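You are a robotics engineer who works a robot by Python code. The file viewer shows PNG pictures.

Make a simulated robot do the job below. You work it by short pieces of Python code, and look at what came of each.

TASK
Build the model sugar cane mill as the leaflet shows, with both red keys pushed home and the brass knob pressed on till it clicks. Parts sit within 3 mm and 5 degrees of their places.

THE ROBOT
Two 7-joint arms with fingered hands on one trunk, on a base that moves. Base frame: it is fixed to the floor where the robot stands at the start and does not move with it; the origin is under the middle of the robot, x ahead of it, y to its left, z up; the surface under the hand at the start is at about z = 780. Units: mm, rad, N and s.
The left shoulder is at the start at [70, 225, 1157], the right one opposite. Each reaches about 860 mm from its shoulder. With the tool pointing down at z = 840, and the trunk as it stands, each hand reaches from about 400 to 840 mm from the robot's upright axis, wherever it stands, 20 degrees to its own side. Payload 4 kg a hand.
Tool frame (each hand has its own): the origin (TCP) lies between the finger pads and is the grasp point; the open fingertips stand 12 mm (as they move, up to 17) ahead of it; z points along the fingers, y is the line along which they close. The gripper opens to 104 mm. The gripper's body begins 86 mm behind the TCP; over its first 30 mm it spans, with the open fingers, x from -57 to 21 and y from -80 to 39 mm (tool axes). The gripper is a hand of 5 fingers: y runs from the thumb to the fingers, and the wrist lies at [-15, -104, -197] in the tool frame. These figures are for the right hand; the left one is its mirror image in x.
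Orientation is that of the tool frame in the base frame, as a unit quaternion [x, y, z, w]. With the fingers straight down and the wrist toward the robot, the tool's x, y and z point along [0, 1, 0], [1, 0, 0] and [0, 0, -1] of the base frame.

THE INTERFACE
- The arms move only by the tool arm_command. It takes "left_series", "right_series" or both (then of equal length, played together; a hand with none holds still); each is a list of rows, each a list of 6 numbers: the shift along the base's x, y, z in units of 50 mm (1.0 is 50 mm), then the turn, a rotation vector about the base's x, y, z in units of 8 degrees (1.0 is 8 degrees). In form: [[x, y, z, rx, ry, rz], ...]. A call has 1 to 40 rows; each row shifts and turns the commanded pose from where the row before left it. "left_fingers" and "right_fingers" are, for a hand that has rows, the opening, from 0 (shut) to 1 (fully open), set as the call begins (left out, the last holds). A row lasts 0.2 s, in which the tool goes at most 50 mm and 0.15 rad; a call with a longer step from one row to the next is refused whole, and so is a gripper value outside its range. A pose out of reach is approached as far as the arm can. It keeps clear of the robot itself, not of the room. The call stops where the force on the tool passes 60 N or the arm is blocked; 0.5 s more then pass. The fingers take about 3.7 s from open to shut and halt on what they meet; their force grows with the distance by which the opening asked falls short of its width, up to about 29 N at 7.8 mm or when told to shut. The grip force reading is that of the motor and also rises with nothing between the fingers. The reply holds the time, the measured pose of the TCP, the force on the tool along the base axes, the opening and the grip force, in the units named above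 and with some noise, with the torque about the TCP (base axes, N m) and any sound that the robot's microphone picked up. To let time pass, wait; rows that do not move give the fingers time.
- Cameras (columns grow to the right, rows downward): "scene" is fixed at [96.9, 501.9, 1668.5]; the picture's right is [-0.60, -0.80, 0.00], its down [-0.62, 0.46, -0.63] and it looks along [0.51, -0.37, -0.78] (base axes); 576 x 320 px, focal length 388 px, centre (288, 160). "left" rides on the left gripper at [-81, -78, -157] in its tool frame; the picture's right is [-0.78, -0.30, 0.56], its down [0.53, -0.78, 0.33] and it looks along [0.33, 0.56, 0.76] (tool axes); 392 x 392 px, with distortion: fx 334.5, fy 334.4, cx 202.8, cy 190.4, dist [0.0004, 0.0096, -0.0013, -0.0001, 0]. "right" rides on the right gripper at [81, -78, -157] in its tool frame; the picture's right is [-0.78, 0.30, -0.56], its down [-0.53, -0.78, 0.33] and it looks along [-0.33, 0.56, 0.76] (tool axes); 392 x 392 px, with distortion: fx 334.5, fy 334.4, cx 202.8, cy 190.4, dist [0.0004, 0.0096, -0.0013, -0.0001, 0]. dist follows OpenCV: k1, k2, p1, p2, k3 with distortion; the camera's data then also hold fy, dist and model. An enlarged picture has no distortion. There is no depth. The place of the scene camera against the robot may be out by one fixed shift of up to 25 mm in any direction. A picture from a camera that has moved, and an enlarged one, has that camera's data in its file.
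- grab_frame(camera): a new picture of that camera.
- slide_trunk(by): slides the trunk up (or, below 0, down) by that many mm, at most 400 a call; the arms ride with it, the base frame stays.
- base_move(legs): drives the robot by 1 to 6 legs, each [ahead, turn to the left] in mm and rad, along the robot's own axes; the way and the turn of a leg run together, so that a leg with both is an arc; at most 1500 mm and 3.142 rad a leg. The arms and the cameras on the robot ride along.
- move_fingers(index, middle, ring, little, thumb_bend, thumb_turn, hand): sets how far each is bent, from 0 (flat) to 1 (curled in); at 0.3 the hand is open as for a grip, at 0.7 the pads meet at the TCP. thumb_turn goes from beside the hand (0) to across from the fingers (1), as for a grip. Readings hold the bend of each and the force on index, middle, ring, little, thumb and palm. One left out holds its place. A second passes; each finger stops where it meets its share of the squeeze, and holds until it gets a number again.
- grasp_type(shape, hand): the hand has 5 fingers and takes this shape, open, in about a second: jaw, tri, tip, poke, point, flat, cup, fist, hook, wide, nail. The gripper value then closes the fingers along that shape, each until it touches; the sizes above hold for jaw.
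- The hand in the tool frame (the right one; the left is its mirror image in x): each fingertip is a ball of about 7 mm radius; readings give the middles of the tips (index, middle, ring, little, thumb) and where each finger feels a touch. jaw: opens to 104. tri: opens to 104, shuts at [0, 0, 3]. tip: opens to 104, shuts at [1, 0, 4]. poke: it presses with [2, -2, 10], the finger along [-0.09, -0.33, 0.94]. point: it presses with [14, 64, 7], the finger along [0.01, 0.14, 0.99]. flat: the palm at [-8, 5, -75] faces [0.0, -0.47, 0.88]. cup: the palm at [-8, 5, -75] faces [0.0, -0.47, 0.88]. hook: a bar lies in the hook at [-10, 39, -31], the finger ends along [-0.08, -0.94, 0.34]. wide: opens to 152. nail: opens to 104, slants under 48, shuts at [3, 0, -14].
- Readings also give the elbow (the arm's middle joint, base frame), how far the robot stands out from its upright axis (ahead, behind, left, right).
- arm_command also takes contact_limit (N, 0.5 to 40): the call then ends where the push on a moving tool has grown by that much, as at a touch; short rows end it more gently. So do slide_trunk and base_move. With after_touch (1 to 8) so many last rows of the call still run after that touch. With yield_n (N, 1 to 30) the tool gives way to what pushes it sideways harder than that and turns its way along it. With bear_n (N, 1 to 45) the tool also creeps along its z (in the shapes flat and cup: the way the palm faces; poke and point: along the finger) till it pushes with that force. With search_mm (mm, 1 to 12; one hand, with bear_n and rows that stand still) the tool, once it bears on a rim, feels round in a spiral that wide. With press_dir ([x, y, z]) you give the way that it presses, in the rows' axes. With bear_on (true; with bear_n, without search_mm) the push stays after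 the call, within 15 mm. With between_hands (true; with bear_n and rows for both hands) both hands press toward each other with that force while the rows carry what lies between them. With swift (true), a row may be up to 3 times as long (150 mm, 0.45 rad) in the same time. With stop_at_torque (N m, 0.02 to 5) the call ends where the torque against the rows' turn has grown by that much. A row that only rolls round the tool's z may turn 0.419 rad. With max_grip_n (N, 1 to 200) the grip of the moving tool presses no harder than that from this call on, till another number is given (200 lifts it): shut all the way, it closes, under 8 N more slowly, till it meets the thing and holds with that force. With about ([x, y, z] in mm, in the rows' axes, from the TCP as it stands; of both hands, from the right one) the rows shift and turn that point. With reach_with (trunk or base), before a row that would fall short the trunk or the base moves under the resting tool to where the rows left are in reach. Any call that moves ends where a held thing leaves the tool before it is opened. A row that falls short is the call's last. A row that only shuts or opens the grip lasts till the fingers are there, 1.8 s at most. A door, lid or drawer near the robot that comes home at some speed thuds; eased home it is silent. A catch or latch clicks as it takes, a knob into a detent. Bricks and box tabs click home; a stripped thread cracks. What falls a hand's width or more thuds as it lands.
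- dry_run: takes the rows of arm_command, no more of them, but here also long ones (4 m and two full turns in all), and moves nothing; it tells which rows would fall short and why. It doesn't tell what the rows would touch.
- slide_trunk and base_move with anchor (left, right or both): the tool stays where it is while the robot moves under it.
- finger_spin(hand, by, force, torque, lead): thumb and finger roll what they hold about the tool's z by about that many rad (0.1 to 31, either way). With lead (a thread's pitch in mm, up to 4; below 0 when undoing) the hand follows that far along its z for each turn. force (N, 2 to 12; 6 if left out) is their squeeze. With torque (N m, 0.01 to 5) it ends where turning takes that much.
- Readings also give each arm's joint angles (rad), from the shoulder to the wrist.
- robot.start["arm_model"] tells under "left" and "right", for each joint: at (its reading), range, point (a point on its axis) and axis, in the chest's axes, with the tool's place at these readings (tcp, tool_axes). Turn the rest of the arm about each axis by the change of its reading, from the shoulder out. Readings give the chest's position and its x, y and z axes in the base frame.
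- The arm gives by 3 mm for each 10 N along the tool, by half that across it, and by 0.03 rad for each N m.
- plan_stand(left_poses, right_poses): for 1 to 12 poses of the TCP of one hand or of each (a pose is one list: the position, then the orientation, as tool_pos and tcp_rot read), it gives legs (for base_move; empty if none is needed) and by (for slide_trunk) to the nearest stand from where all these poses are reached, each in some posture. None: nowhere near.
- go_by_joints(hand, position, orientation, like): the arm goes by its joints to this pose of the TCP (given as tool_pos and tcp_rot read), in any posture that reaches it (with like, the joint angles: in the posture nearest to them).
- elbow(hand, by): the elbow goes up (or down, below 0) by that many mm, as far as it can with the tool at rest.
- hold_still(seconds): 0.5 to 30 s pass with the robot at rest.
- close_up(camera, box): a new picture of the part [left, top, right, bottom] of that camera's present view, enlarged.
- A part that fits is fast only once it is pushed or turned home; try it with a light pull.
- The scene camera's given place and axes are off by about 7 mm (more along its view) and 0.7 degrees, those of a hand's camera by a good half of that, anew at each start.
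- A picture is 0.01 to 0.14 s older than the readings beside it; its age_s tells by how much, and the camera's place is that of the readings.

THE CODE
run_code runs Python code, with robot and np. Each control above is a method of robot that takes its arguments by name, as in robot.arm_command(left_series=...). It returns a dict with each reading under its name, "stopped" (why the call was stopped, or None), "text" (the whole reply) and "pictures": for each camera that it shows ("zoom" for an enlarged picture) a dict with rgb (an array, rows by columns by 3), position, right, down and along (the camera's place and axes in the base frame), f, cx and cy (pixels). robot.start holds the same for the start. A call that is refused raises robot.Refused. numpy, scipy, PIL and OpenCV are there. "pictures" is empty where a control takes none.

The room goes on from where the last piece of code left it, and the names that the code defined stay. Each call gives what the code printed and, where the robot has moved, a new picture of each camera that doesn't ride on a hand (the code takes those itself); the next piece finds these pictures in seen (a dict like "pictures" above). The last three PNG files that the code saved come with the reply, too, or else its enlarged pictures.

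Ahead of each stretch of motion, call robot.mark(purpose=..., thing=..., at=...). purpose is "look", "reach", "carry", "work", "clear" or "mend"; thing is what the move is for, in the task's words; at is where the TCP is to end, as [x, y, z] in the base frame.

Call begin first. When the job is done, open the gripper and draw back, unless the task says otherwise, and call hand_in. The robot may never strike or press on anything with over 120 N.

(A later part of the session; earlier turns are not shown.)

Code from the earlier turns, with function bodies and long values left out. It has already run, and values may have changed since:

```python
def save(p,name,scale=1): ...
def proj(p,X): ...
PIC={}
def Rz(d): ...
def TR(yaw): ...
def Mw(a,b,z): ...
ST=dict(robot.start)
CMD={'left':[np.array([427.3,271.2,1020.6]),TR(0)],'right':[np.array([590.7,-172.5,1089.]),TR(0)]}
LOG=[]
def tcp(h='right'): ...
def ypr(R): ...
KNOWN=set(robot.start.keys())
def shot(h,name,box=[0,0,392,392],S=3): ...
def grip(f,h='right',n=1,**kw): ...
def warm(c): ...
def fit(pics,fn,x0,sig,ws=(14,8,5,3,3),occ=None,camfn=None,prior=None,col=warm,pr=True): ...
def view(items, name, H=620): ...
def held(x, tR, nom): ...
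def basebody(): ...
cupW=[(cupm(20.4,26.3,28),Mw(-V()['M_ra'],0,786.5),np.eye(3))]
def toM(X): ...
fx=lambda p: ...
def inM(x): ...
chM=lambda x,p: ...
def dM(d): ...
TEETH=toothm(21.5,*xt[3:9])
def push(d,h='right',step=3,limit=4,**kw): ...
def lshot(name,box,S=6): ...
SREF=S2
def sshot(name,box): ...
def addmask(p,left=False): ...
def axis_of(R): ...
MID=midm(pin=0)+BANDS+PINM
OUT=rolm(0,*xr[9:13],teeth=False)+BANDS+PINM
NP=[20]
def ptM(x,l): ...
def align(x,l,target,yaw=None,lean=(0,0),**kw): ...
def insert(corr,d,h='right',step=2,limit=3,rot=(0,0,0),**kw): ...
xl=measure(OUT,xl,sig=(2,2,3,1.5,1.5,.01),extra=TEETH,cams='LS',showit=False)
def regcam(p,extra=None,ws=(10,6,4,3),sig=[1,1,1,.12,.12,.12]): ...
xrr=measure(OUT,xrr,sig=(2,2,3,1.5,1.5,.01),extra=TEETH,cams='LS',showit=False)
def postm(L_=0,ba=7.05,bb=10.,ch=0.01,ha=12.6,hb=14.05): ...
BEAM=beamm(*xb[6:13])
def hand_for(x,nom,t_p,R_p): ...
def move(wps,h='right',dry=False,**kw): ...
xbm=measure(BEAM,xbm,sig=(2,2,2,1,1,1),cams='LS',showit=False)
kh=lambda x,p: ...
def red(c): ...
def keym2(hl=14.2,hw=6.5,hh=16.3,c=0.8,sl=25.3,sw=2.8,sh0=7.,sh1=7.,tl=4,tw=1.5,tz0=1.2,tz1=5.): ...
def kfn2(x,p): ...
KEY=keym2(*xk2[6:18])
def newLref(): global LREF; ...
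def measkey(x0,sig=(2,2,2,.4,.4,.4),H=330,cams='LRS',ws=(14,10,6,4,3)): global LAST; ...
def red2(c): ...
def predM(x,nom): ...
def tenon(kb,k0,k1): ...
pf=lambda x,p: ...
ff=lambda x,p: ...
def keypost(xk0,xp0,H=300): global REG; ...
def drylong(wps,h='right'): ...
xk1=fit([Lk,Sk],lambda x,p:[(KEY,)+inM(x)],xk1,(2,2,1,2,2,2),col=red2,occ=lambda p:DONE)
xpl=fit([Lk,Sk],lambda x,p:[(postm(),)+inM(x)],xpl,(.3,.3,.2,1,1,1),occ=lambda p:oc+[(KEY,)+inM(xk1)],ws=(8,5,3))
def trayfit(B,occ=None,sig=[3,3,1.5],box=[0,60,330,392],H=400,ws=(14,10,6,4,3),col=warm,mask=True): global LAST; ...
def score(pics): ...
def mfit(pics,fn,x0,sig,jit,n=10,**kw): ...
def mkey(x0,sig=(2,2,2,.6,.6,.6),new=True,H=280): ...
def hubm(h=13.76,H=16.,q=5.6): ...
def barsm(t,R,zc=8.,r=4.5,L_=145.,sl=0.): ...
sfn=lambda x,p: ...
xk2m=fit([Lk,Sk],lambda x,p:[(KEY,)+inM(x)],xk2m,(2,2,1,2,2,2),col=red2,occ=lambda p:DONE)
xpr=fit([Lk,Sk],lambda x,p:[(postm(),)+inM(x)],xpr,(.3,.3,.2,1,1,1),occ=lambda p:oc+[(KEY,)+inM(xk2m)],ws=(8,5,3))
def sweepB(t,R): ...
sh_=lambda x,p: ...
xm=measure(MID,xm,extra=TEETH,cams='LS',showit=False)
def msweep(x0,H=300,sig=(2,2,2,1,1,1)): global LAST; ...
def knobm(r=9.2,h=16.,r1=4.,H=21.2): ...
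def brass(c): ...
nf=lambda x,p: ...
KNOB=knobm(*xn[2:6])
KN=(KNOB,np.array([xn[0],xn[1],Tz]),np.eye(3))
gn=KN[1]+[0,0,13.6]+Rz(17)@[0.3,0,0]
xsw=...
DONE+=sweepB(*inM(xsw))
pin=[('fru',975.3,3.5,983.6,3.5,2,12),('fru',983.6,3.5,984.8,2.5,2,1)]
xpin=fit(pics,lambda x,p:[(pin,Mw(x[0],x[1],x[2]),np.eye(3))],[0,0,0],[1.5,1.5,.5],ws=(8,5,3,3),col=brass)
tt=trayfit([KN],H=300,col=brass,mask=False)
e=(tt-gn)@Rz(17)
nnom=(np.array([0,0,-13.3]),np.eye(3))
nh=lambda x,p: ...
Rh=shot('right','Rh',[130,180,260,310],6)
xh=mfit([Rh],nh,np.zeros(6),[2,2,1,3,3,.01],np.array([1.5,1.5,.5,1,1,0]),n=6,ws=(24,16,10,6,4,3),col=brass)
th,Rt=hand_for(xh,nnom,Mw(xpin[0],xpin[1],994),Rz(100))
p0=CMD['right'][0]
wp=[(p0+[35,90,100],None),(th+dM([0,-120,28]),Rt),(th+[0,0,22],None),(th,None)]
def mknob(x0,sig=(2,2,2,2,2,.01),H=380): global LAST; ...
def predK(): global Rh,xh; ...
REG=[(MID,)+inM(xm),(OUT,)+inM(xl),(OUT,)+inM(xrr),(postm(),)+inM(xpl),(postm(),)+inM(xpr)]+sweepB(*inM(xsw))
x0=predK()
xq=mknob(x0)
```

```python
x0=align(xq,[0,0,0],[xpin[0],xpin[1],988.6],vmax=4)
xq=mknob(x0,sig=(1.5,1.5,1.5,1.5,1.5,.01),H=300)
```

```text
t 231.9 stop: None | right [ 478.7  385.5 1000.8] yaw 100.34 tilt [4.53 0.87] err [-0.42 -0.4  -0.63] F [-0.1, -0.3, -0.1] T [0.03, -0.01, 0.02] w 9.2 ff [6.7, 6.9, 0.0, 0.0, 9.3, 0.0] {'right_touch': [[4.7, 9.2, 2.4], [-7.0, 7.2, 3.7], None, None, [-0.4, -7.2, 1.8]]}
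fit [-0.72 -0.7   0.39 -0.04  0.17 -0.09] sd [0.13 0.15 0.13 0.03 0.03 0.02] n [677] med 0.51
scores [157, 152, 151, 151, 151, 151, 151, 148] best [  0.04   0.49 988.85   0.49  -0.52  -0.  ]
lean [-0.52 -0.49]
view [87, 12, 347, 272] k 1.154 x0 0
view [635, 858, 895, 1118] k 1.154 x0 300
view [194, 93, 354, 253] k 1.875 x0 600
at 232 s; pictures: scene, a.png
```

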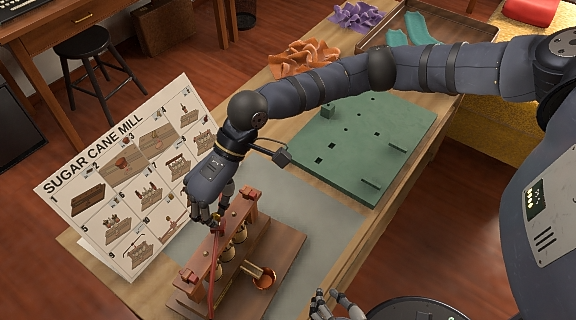

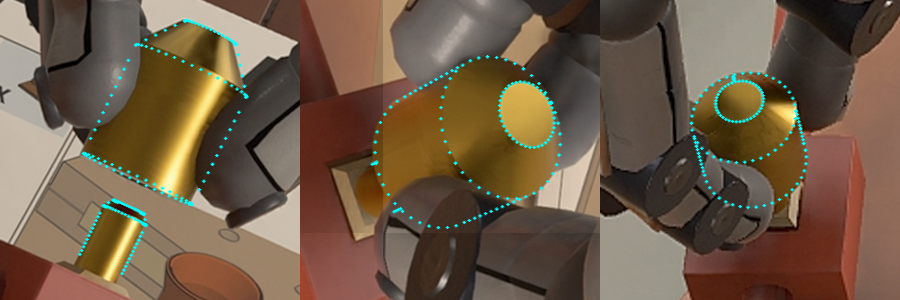

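```python
robot.mark(purpose='work',thing='brass knob',at=(CMD['right'][0]+[0,0,-14]).tolist())
t0=tcp()[0]
r=insert([-0.1,-0.6,-0.8],[0,0,-14],step=1.5,limit=4)
x0=np.array([0,0,xq[2]+tcp()[0][2]-t0[2],0,0,0.]); xq=mknob(x0,sig=(1.5,1.5,1.5,1.5,1.5,.01),H=340)
```

```text
t 234.3 stop: None | right [478.9 385.1 987.5] yaw 100.34 tilt [4.65 0.77] err [-0.38 -0.21  0.87] F [-0.4, -0.2, 1.8] T [-0.01, 0.02, -0.01] w 11.0 ff [6.0, 6.5, 0.1, 0.0, 9.5, 0.1] {'right_touch': [[5.1, 8.0, 3.2], [-6.4, 6.3, 3.1], None, None, [0.0, -8.2, 2.0]]}
went 13.3
fit [ 0.17 -0.99  0.38 -0.05  0.04 -0.06] sd [0.13 0.17 0.12 0.03 0.03 0.02] n [630] med 0.50
scores [152, 151, 151, 150, 149, 149, 149, 148] best [  0.3    0.27 976.29   0.12   0.5   -0.  ]
lean [ 0.5  -0.12]
view [52, 88, 312, 348] k 1.308 x0 0
view [637, 857, 897, 1117] k 1.308 x0 340
view [199, 111, 359, 271] k 2.125 x0 680
at 234 s; pictures: scene, a.png
```

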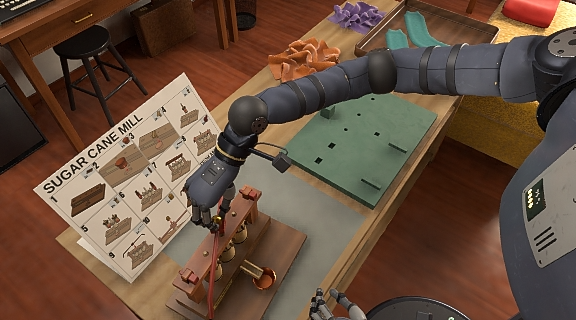

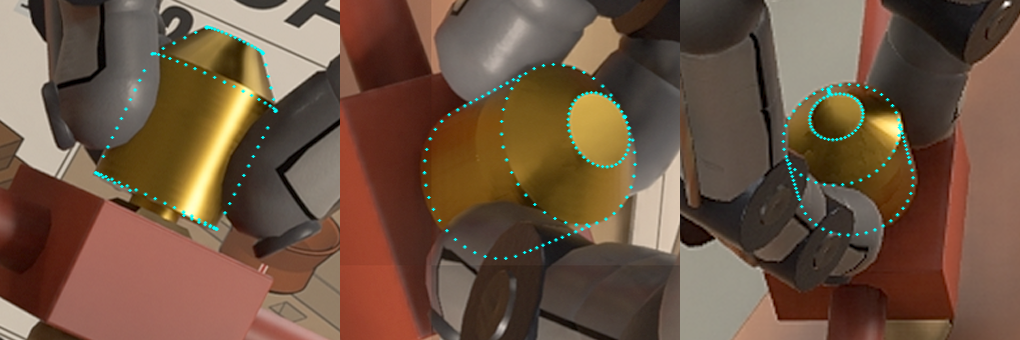

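```python
r=push([0,0,-6.5],step=0.8,limit=15); print([l for l in r['text'].split('\n') if l.split(':')[0] not in KNOWN])
xq=mknob(xq-[0,0,1,0,0,0],sig=(1.5,1.5,1.5,1.5,1.5,.01),H=340)
```

```text
t 236.3 stop: None | right [478.2 384.9 986.7] yaw 100.34 tilt [4.89 0.67] err [-1.08 -0.41  6.57] F [-0.5, -0.7, 8.7] T [-0.09, -0.05, 0.01] w 9.9 ff [8.5, 10.1, 0.1, 0.0, 17.2, 0.0] {'right_touch': [[4.5, 8.2, 3.8], [-6.9, 6.2, 3.3], None, None, [0.4, -9.7, 4.5]], 'heard': 'snap'}
went 0.8
['right_touch: [[4.5, 8.2, 3.8], [-6.9, 6.2, 3.3], -, -, [0.4, -9.7, 4.5]]', "right joints allow a turn about the tool's z of: [2.967, -1.222]", 'heard: snap']
LEFT MOVED 2.104756517984922
fit [-0.45 -0.19  1.12 -0.04  0.12 -0.12] sd [0.15 0.18 0.12 0.03 0.03 0.02] n [589] med 0.57
scores [127, 127, 126, 126, 126, 125, 125, 120] best [ -0.12   0.47 974.58   0.61   1.46  -0.  ]
lean [ 1.46 -0.61]
view [46, 97, 306, 357] k 1.308 x0 0
view [637, 855, 897, 1115] k 1.308 x0 340
view [201, 115, 361, 275] k 2.125 x0 680
at 236 s; pictures: scene, a.png
```

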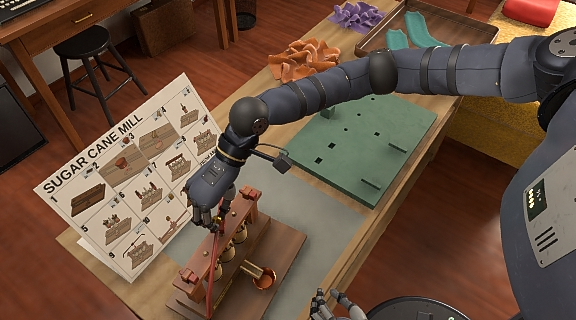

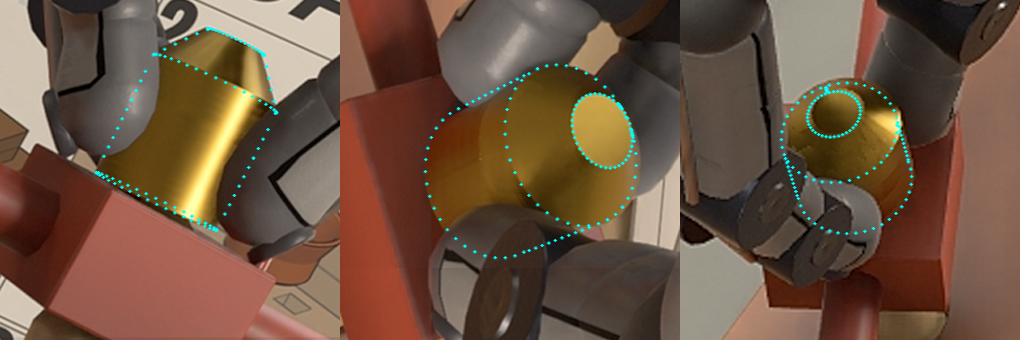

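```python
r=move([(CMD['right'][0]+[0,0,8.5],None)],vmax=2.5,still=2)
La=shot('left','La',[215,20,330,175],5); Sa=sshot('Sa',[170,190,266,243])
view([(La,None,None)],'a.png',H=775)
```

```text
t 238.0 stop: None | right [477.7 383.7 988.3] yaw 100.34 tilt [4.53 0.87] err [-1.58 -1.61 -0.33] F [-0.2, 0.4, -1.5] T [-0.04, 0.0, 0.01] w 9.7 ff [6.1, 6.7, 0.1, 0.0, 9.6, 0.0] {'right_mean force': [0.05, 0.08, -1.6], 'right_touch': [[6.8, 8.1, 3.6], [-6.1, 5.9, 2.4], None, None, [1.6, -8.0, 2.0]]}
view [0, 0, 575, 775] k 1.000 x0 0
at 238 s; pictures: scene, a.png
```

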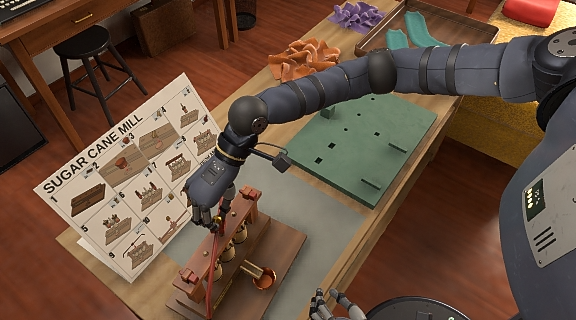

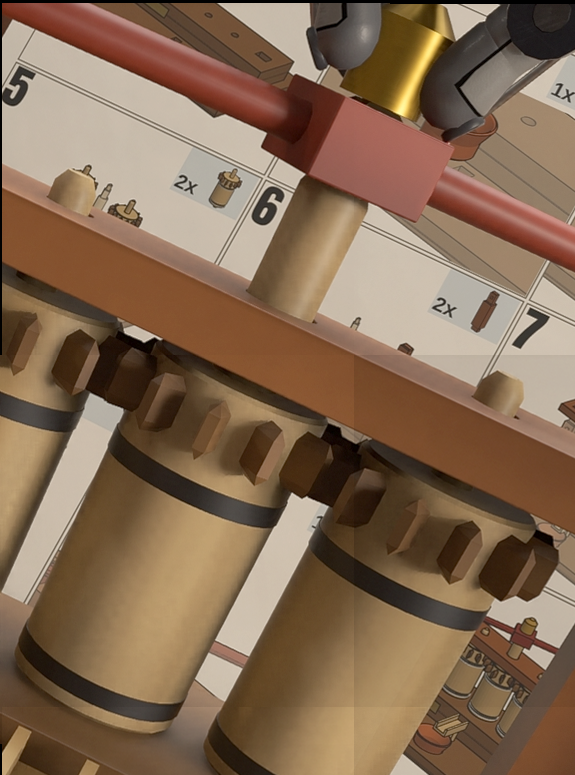

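```python
r=move([(CMD['right'][0]+[0.3,0.5,-2.4],None)],vmax=1.5,still=1)
p0=CMD['right'][0]; end=Mw(-70,-230,1070)
robot.mark(purpose='clear',thing='brass knob',at=end.tolist())
grip(0.33)
r=move([(p0+[0,0,65],None),(end,TR(60))],vmax=36,rnd=18,f=1.0,still=1)
LF=shot('left','LF',[100,0,392,320],5); addmask(LF); regcam(LF,DONE,ws=(14,10,6,4,3)); SF=shot('scene','SF',[155,160,315,320],6); SF['hide']=[]
REGs=REG; REG=[]; regcam(SF,DONE); REG=REGs
print('scene reg shift px',proj(SF['fix'],Mw(0,0,830))/6+SF['box'][:2]-(proj(SREF['fix'],Mw(0,0,830))/6+SREF['box'][:2]))
items=dict(mid=(MID,xm,warm),rl=(OUT,xl,warm),rr=(OUT,xrr,warm),pl=(postm(),xpl,warm),pr=(postm(),xpr,warm),beam=(BEAM,xbm,warm),k1=(KEY,xk1,red2),k2=(KEY,xk2m,red2),knob=(KNOB,np.array([0,0,974.8,0,0,0.]),brass))
for k,(m,x,c) in items.items():
    o=[(mm+(TEETH if kk in('mid','rl','rr') else []),)+inM(xx) for kk,(mm,xx,_) in items.items()]+sweepB(*inM(xsw))+[basebody()]
    print(k,fit([LF,SF],lambda x,p:[(m,)+inM(x)],x,[1.5,1.5,1.5,1,1,1],ws=(10,6,4,3),col=c,occ=lambda p:o,pr=False))
print('lever',fit([LF,SF],lambda x,p:sweepB(*inM(x)),xsw,(2,2,1,1.5,1.5,3),ws=(24,14,8,5,3,3),col=red2,pr=False))
save(LF,'a.png',0.7); save(SF,'b.png')
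```

```text
t 238.9 stop: None | right [479.5 385.8 987.6] yaw 100.34 tilt [4.64 0.88] err [-0.08 -0.01  1.37] F [0.0, -0.8, 1.8] T [-0.02, 0.0, -0.01] w 9.4 ff [6.2, 6.9, 0.0, 0.1, 10.2, 0.0] {'right_touch': [[6.5, 8.1, 3.2], [-6.1, 6.4, 2.8], None, None, [1.1, -8.4, 3.3]]}
t 240.4 stop: None | right [478.8 384.9 986.1] yaw 100.34 tilt [4.64 0.88] err [-0.78 -0.91 -0.13] F [-0.6, 0.3, -0.2] T [0.0, 0.0, -0.01] w 36.1 ff [0.0, 0.0, 0.0, 0.0, 0.0, 0.0] {'right_mean force': [0.26, -0.19, 1.07]}
tips [[8.9, 23.9, 4.0], [-9.0, 23.5, 4.4], [0.0, -26.3, 3.0]]
t 243.1 stop: None | right [ 512.6  147.5 1070.5] yaw 60.09 tilt [ 0.47 -0.01] err [ 0.74 -0.87  0.5 ] F [0.0, 0.0, 0.5] T [0.01, 0.02, 0.01] w 103.7 ff [0.1, 0.0, 0.0, 0.0, 0.0, 0.0] {}
fit [-0.3   0.01  0.52  0.12 -0.08 -0.15] sd [0.34 0.4  0.13 0.06 0.05 0.02] n [1185] med 0.58
fit [-0.09 -0.15  0.15 -0.01  0.02 -0.01] sd [0.86 0.86 0.51 0.05 0.05 0.05] n [190] med 0.39
scene reg shift px [-0.    0.04]
mid [  0.46   0.23 832.23   0.02  -0.01  29.02]
rl [ -0.24  52.34 832.34   0.24  -0.02  16.  ]
rr [  0.22 -51.67 832.3    0.21  -0.11  16.  ]
pl [ -0.35 107.61 832.23   0.07   0.17  -0.6 ]
pr [  -0.26 -108.27  832.18    0.16    0.21   -0.44]
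beam [ -0.07  -0.46 918.2    0.03  -0.39   0.04]
k1 [ -7.07 107.68 932.07   0.27  -0.29  -0.23]
k2 [  -7.11 -108.08  932.04    0.06   -0.21   -0.99]
knob [  0.04   0.13 975.58   0.34   0.13   0.  ]
lever [ -0.03   0.08 957.48  -0.46   1.66  27.54]
at 243 s; pictures: scene, a.png, b.png
```

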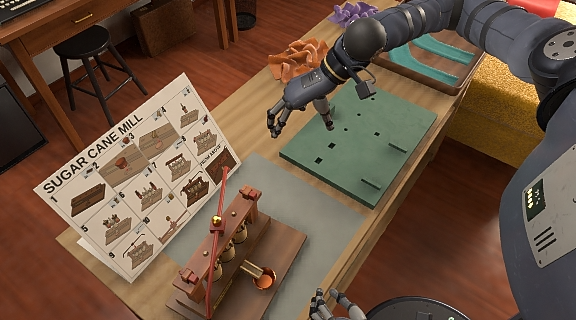

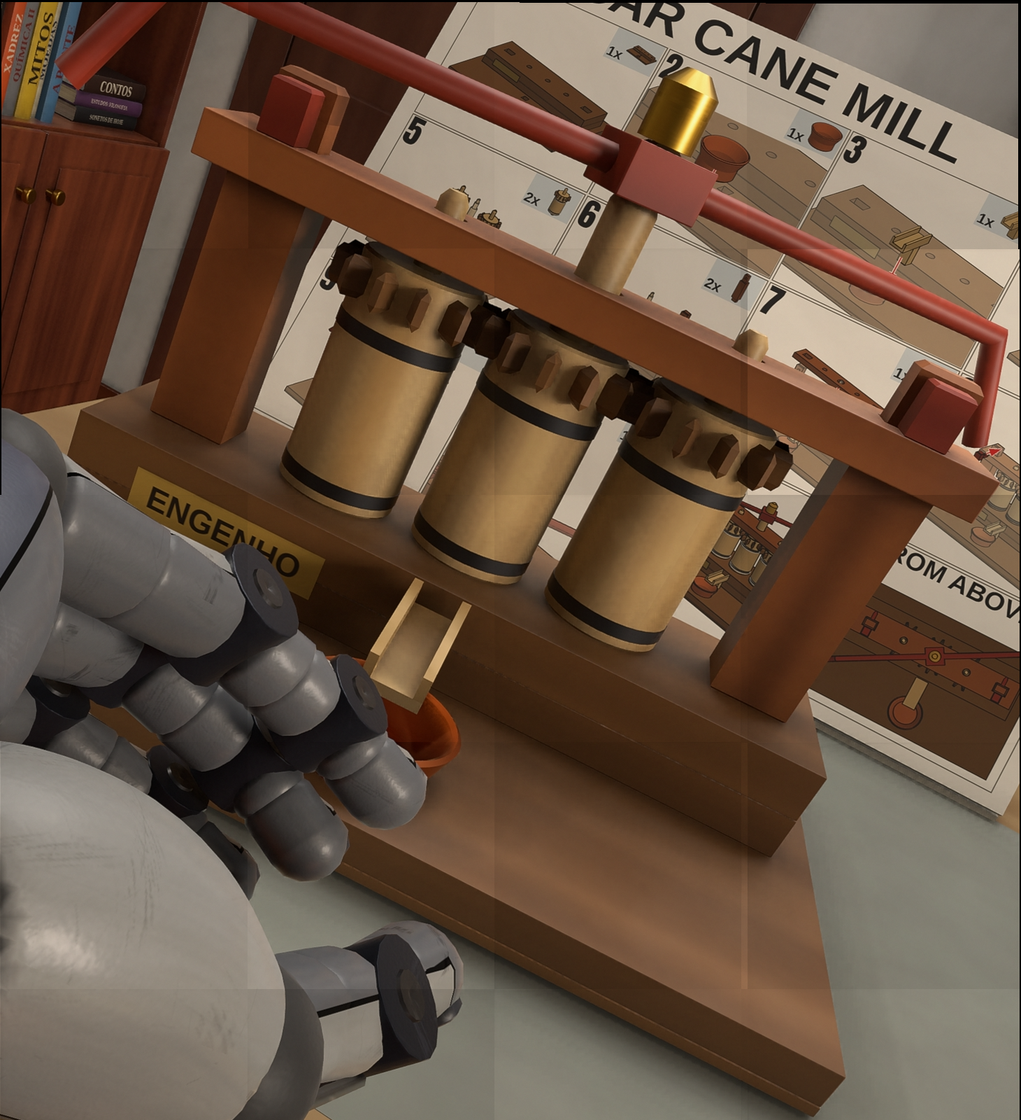

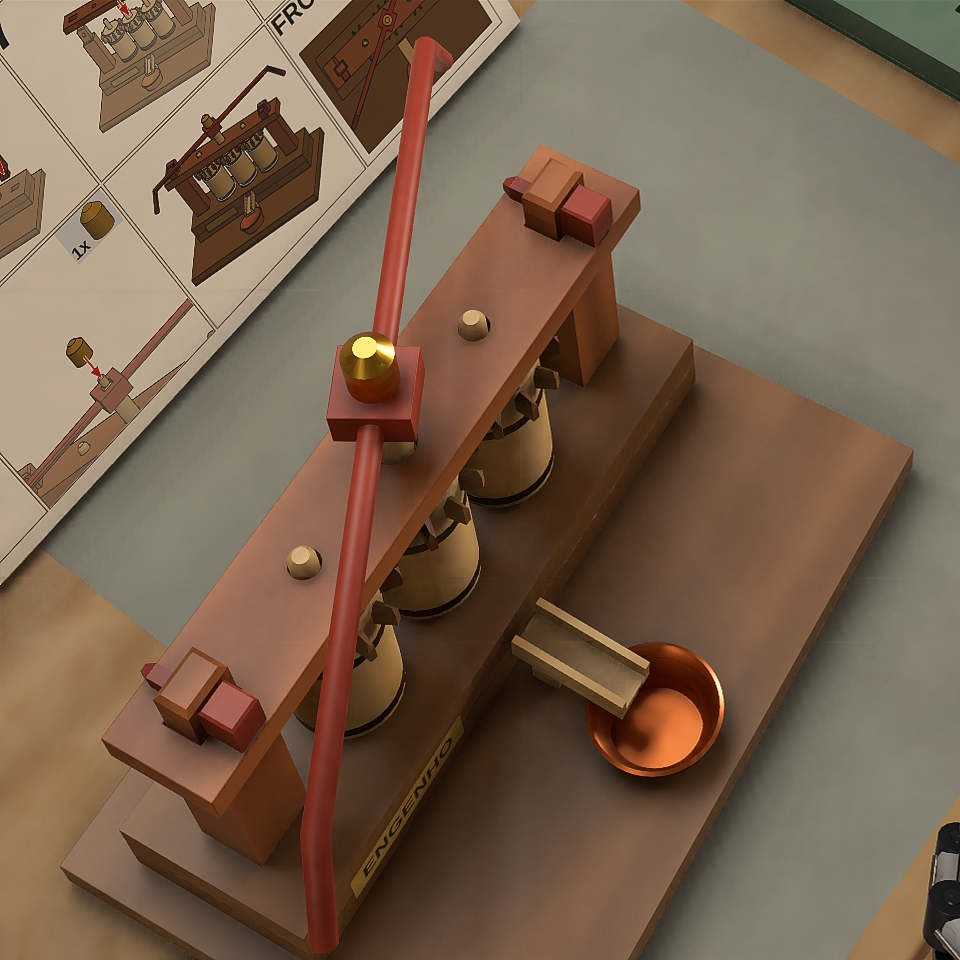

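```python
Lz=shot('left','Lz',[262,0,327,65],6); Lpre=PIC[f'L{NP[0]-1}']; Lpost=PIC[f'L{NP[0]}']
view([(p,None,[80,100,290,330]) for p in (Lpre,Lpost,Lz)],'a.png',H=520)
print('chute',fit([LF,SF],chM,np.r_[-54.1,0,787.2,0,-0.7,0,9.24,-39.04,10.1,42.97,5.74,12.35,3.12,4.16,6.07],[1,1,1,1,1,1]+[1e-3]*9,ws=(8,6,5,3,3),occ=lambda p:cupW+[basebody()],pr=False)[:6])
print('left tips',toM(tcp('left')[0]+np.array(ST['left_fingertips'])@tcp('left')[1].T))
print(max(np.linalg.norm(l['right_contact_force']) for l in LOG),[l['heard'] for l in LOG if 'heard' in l])
```

```text
view [80, 100, 290, 330] k 2.261 x0 0
view [80, 100, 290, 330] k 2.261 x0 474
view [80, 100, 290, 330] k 2.261 x0 948
chute [-54.18  -0.02 786.87  -0.13  -0.26   0.14]
left tips [[-229.82  -11.94  870.13]
 [-232.81   -3.54  855.14]
 [-235.4     6.92  843.75]
 [-244.63   23.58  835.82]
 [-252.3   -27.44  857.44]]
8.74242529278918 ['snap']
at 243 s; pictures: a.png
```

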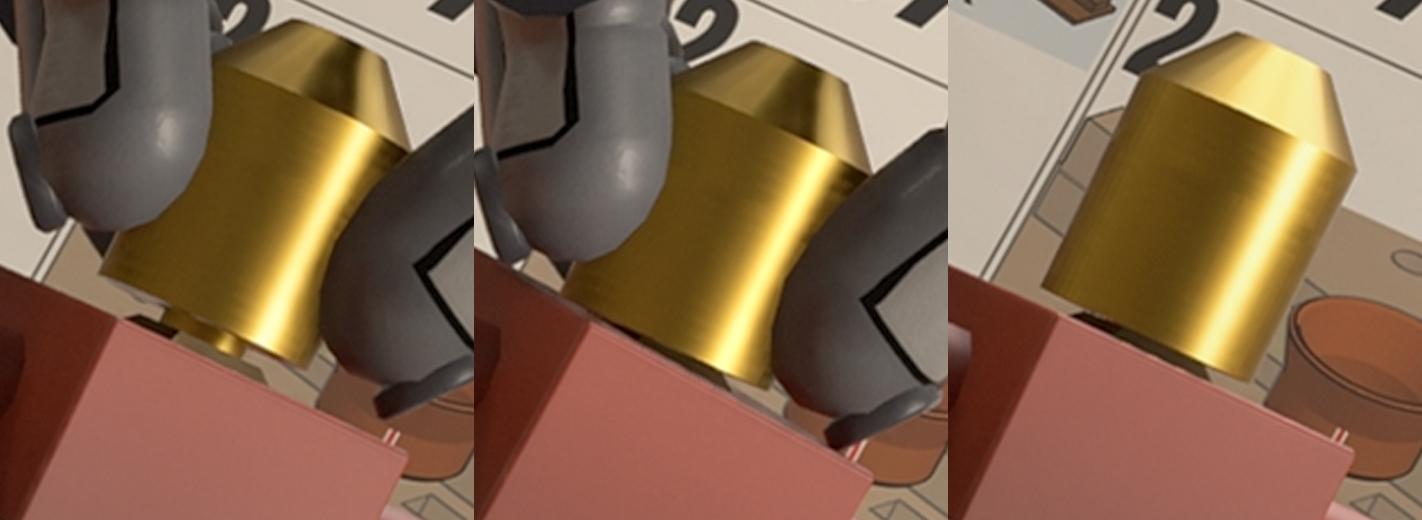

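```python
end=CMD['left'][0]+dM([-70,50,50])
robot.mark(purpose='clear',thing='sugar cane mill',at=end.tolist())
r=move([(end,None)],h='left',f=1.0,vmax=9)
SF2=sshot('SF2',[155,160,315,320]); save(SF2,'a.png',0.7)
```

```text
t 246.2 stop: None | left [178.8 284.9 913.5] yaw 57.02 tilt [-17.82 -63.6 ] err [-0.08 -0.99  0.97] F [-0.7, 0.1, 0.2] T [0.02, 0.02, -0.02] w 103.7 ff [0.1, 0.1, 0.0, 0.1, 0.1, 0.1] {}
at 246 s; pictures: scene, a.png
```

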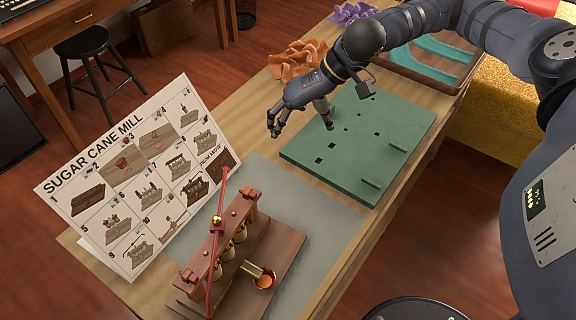

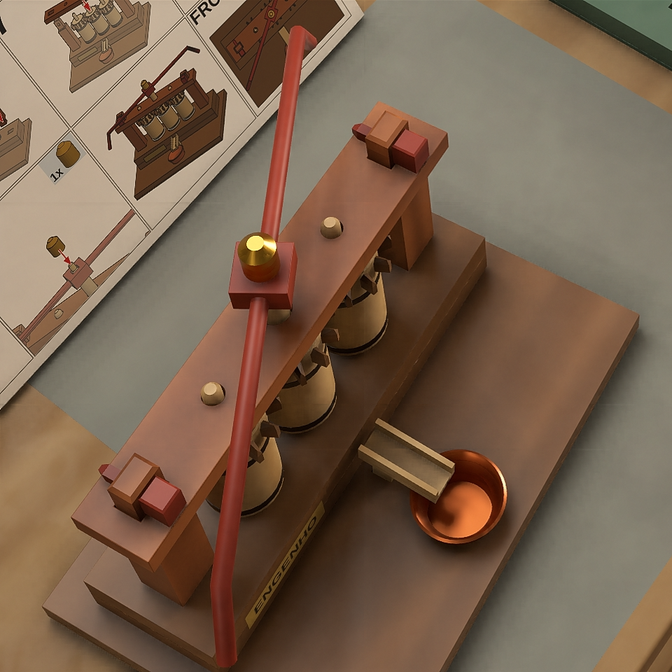

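Request:
hand_in()

```text
Handed in.
```

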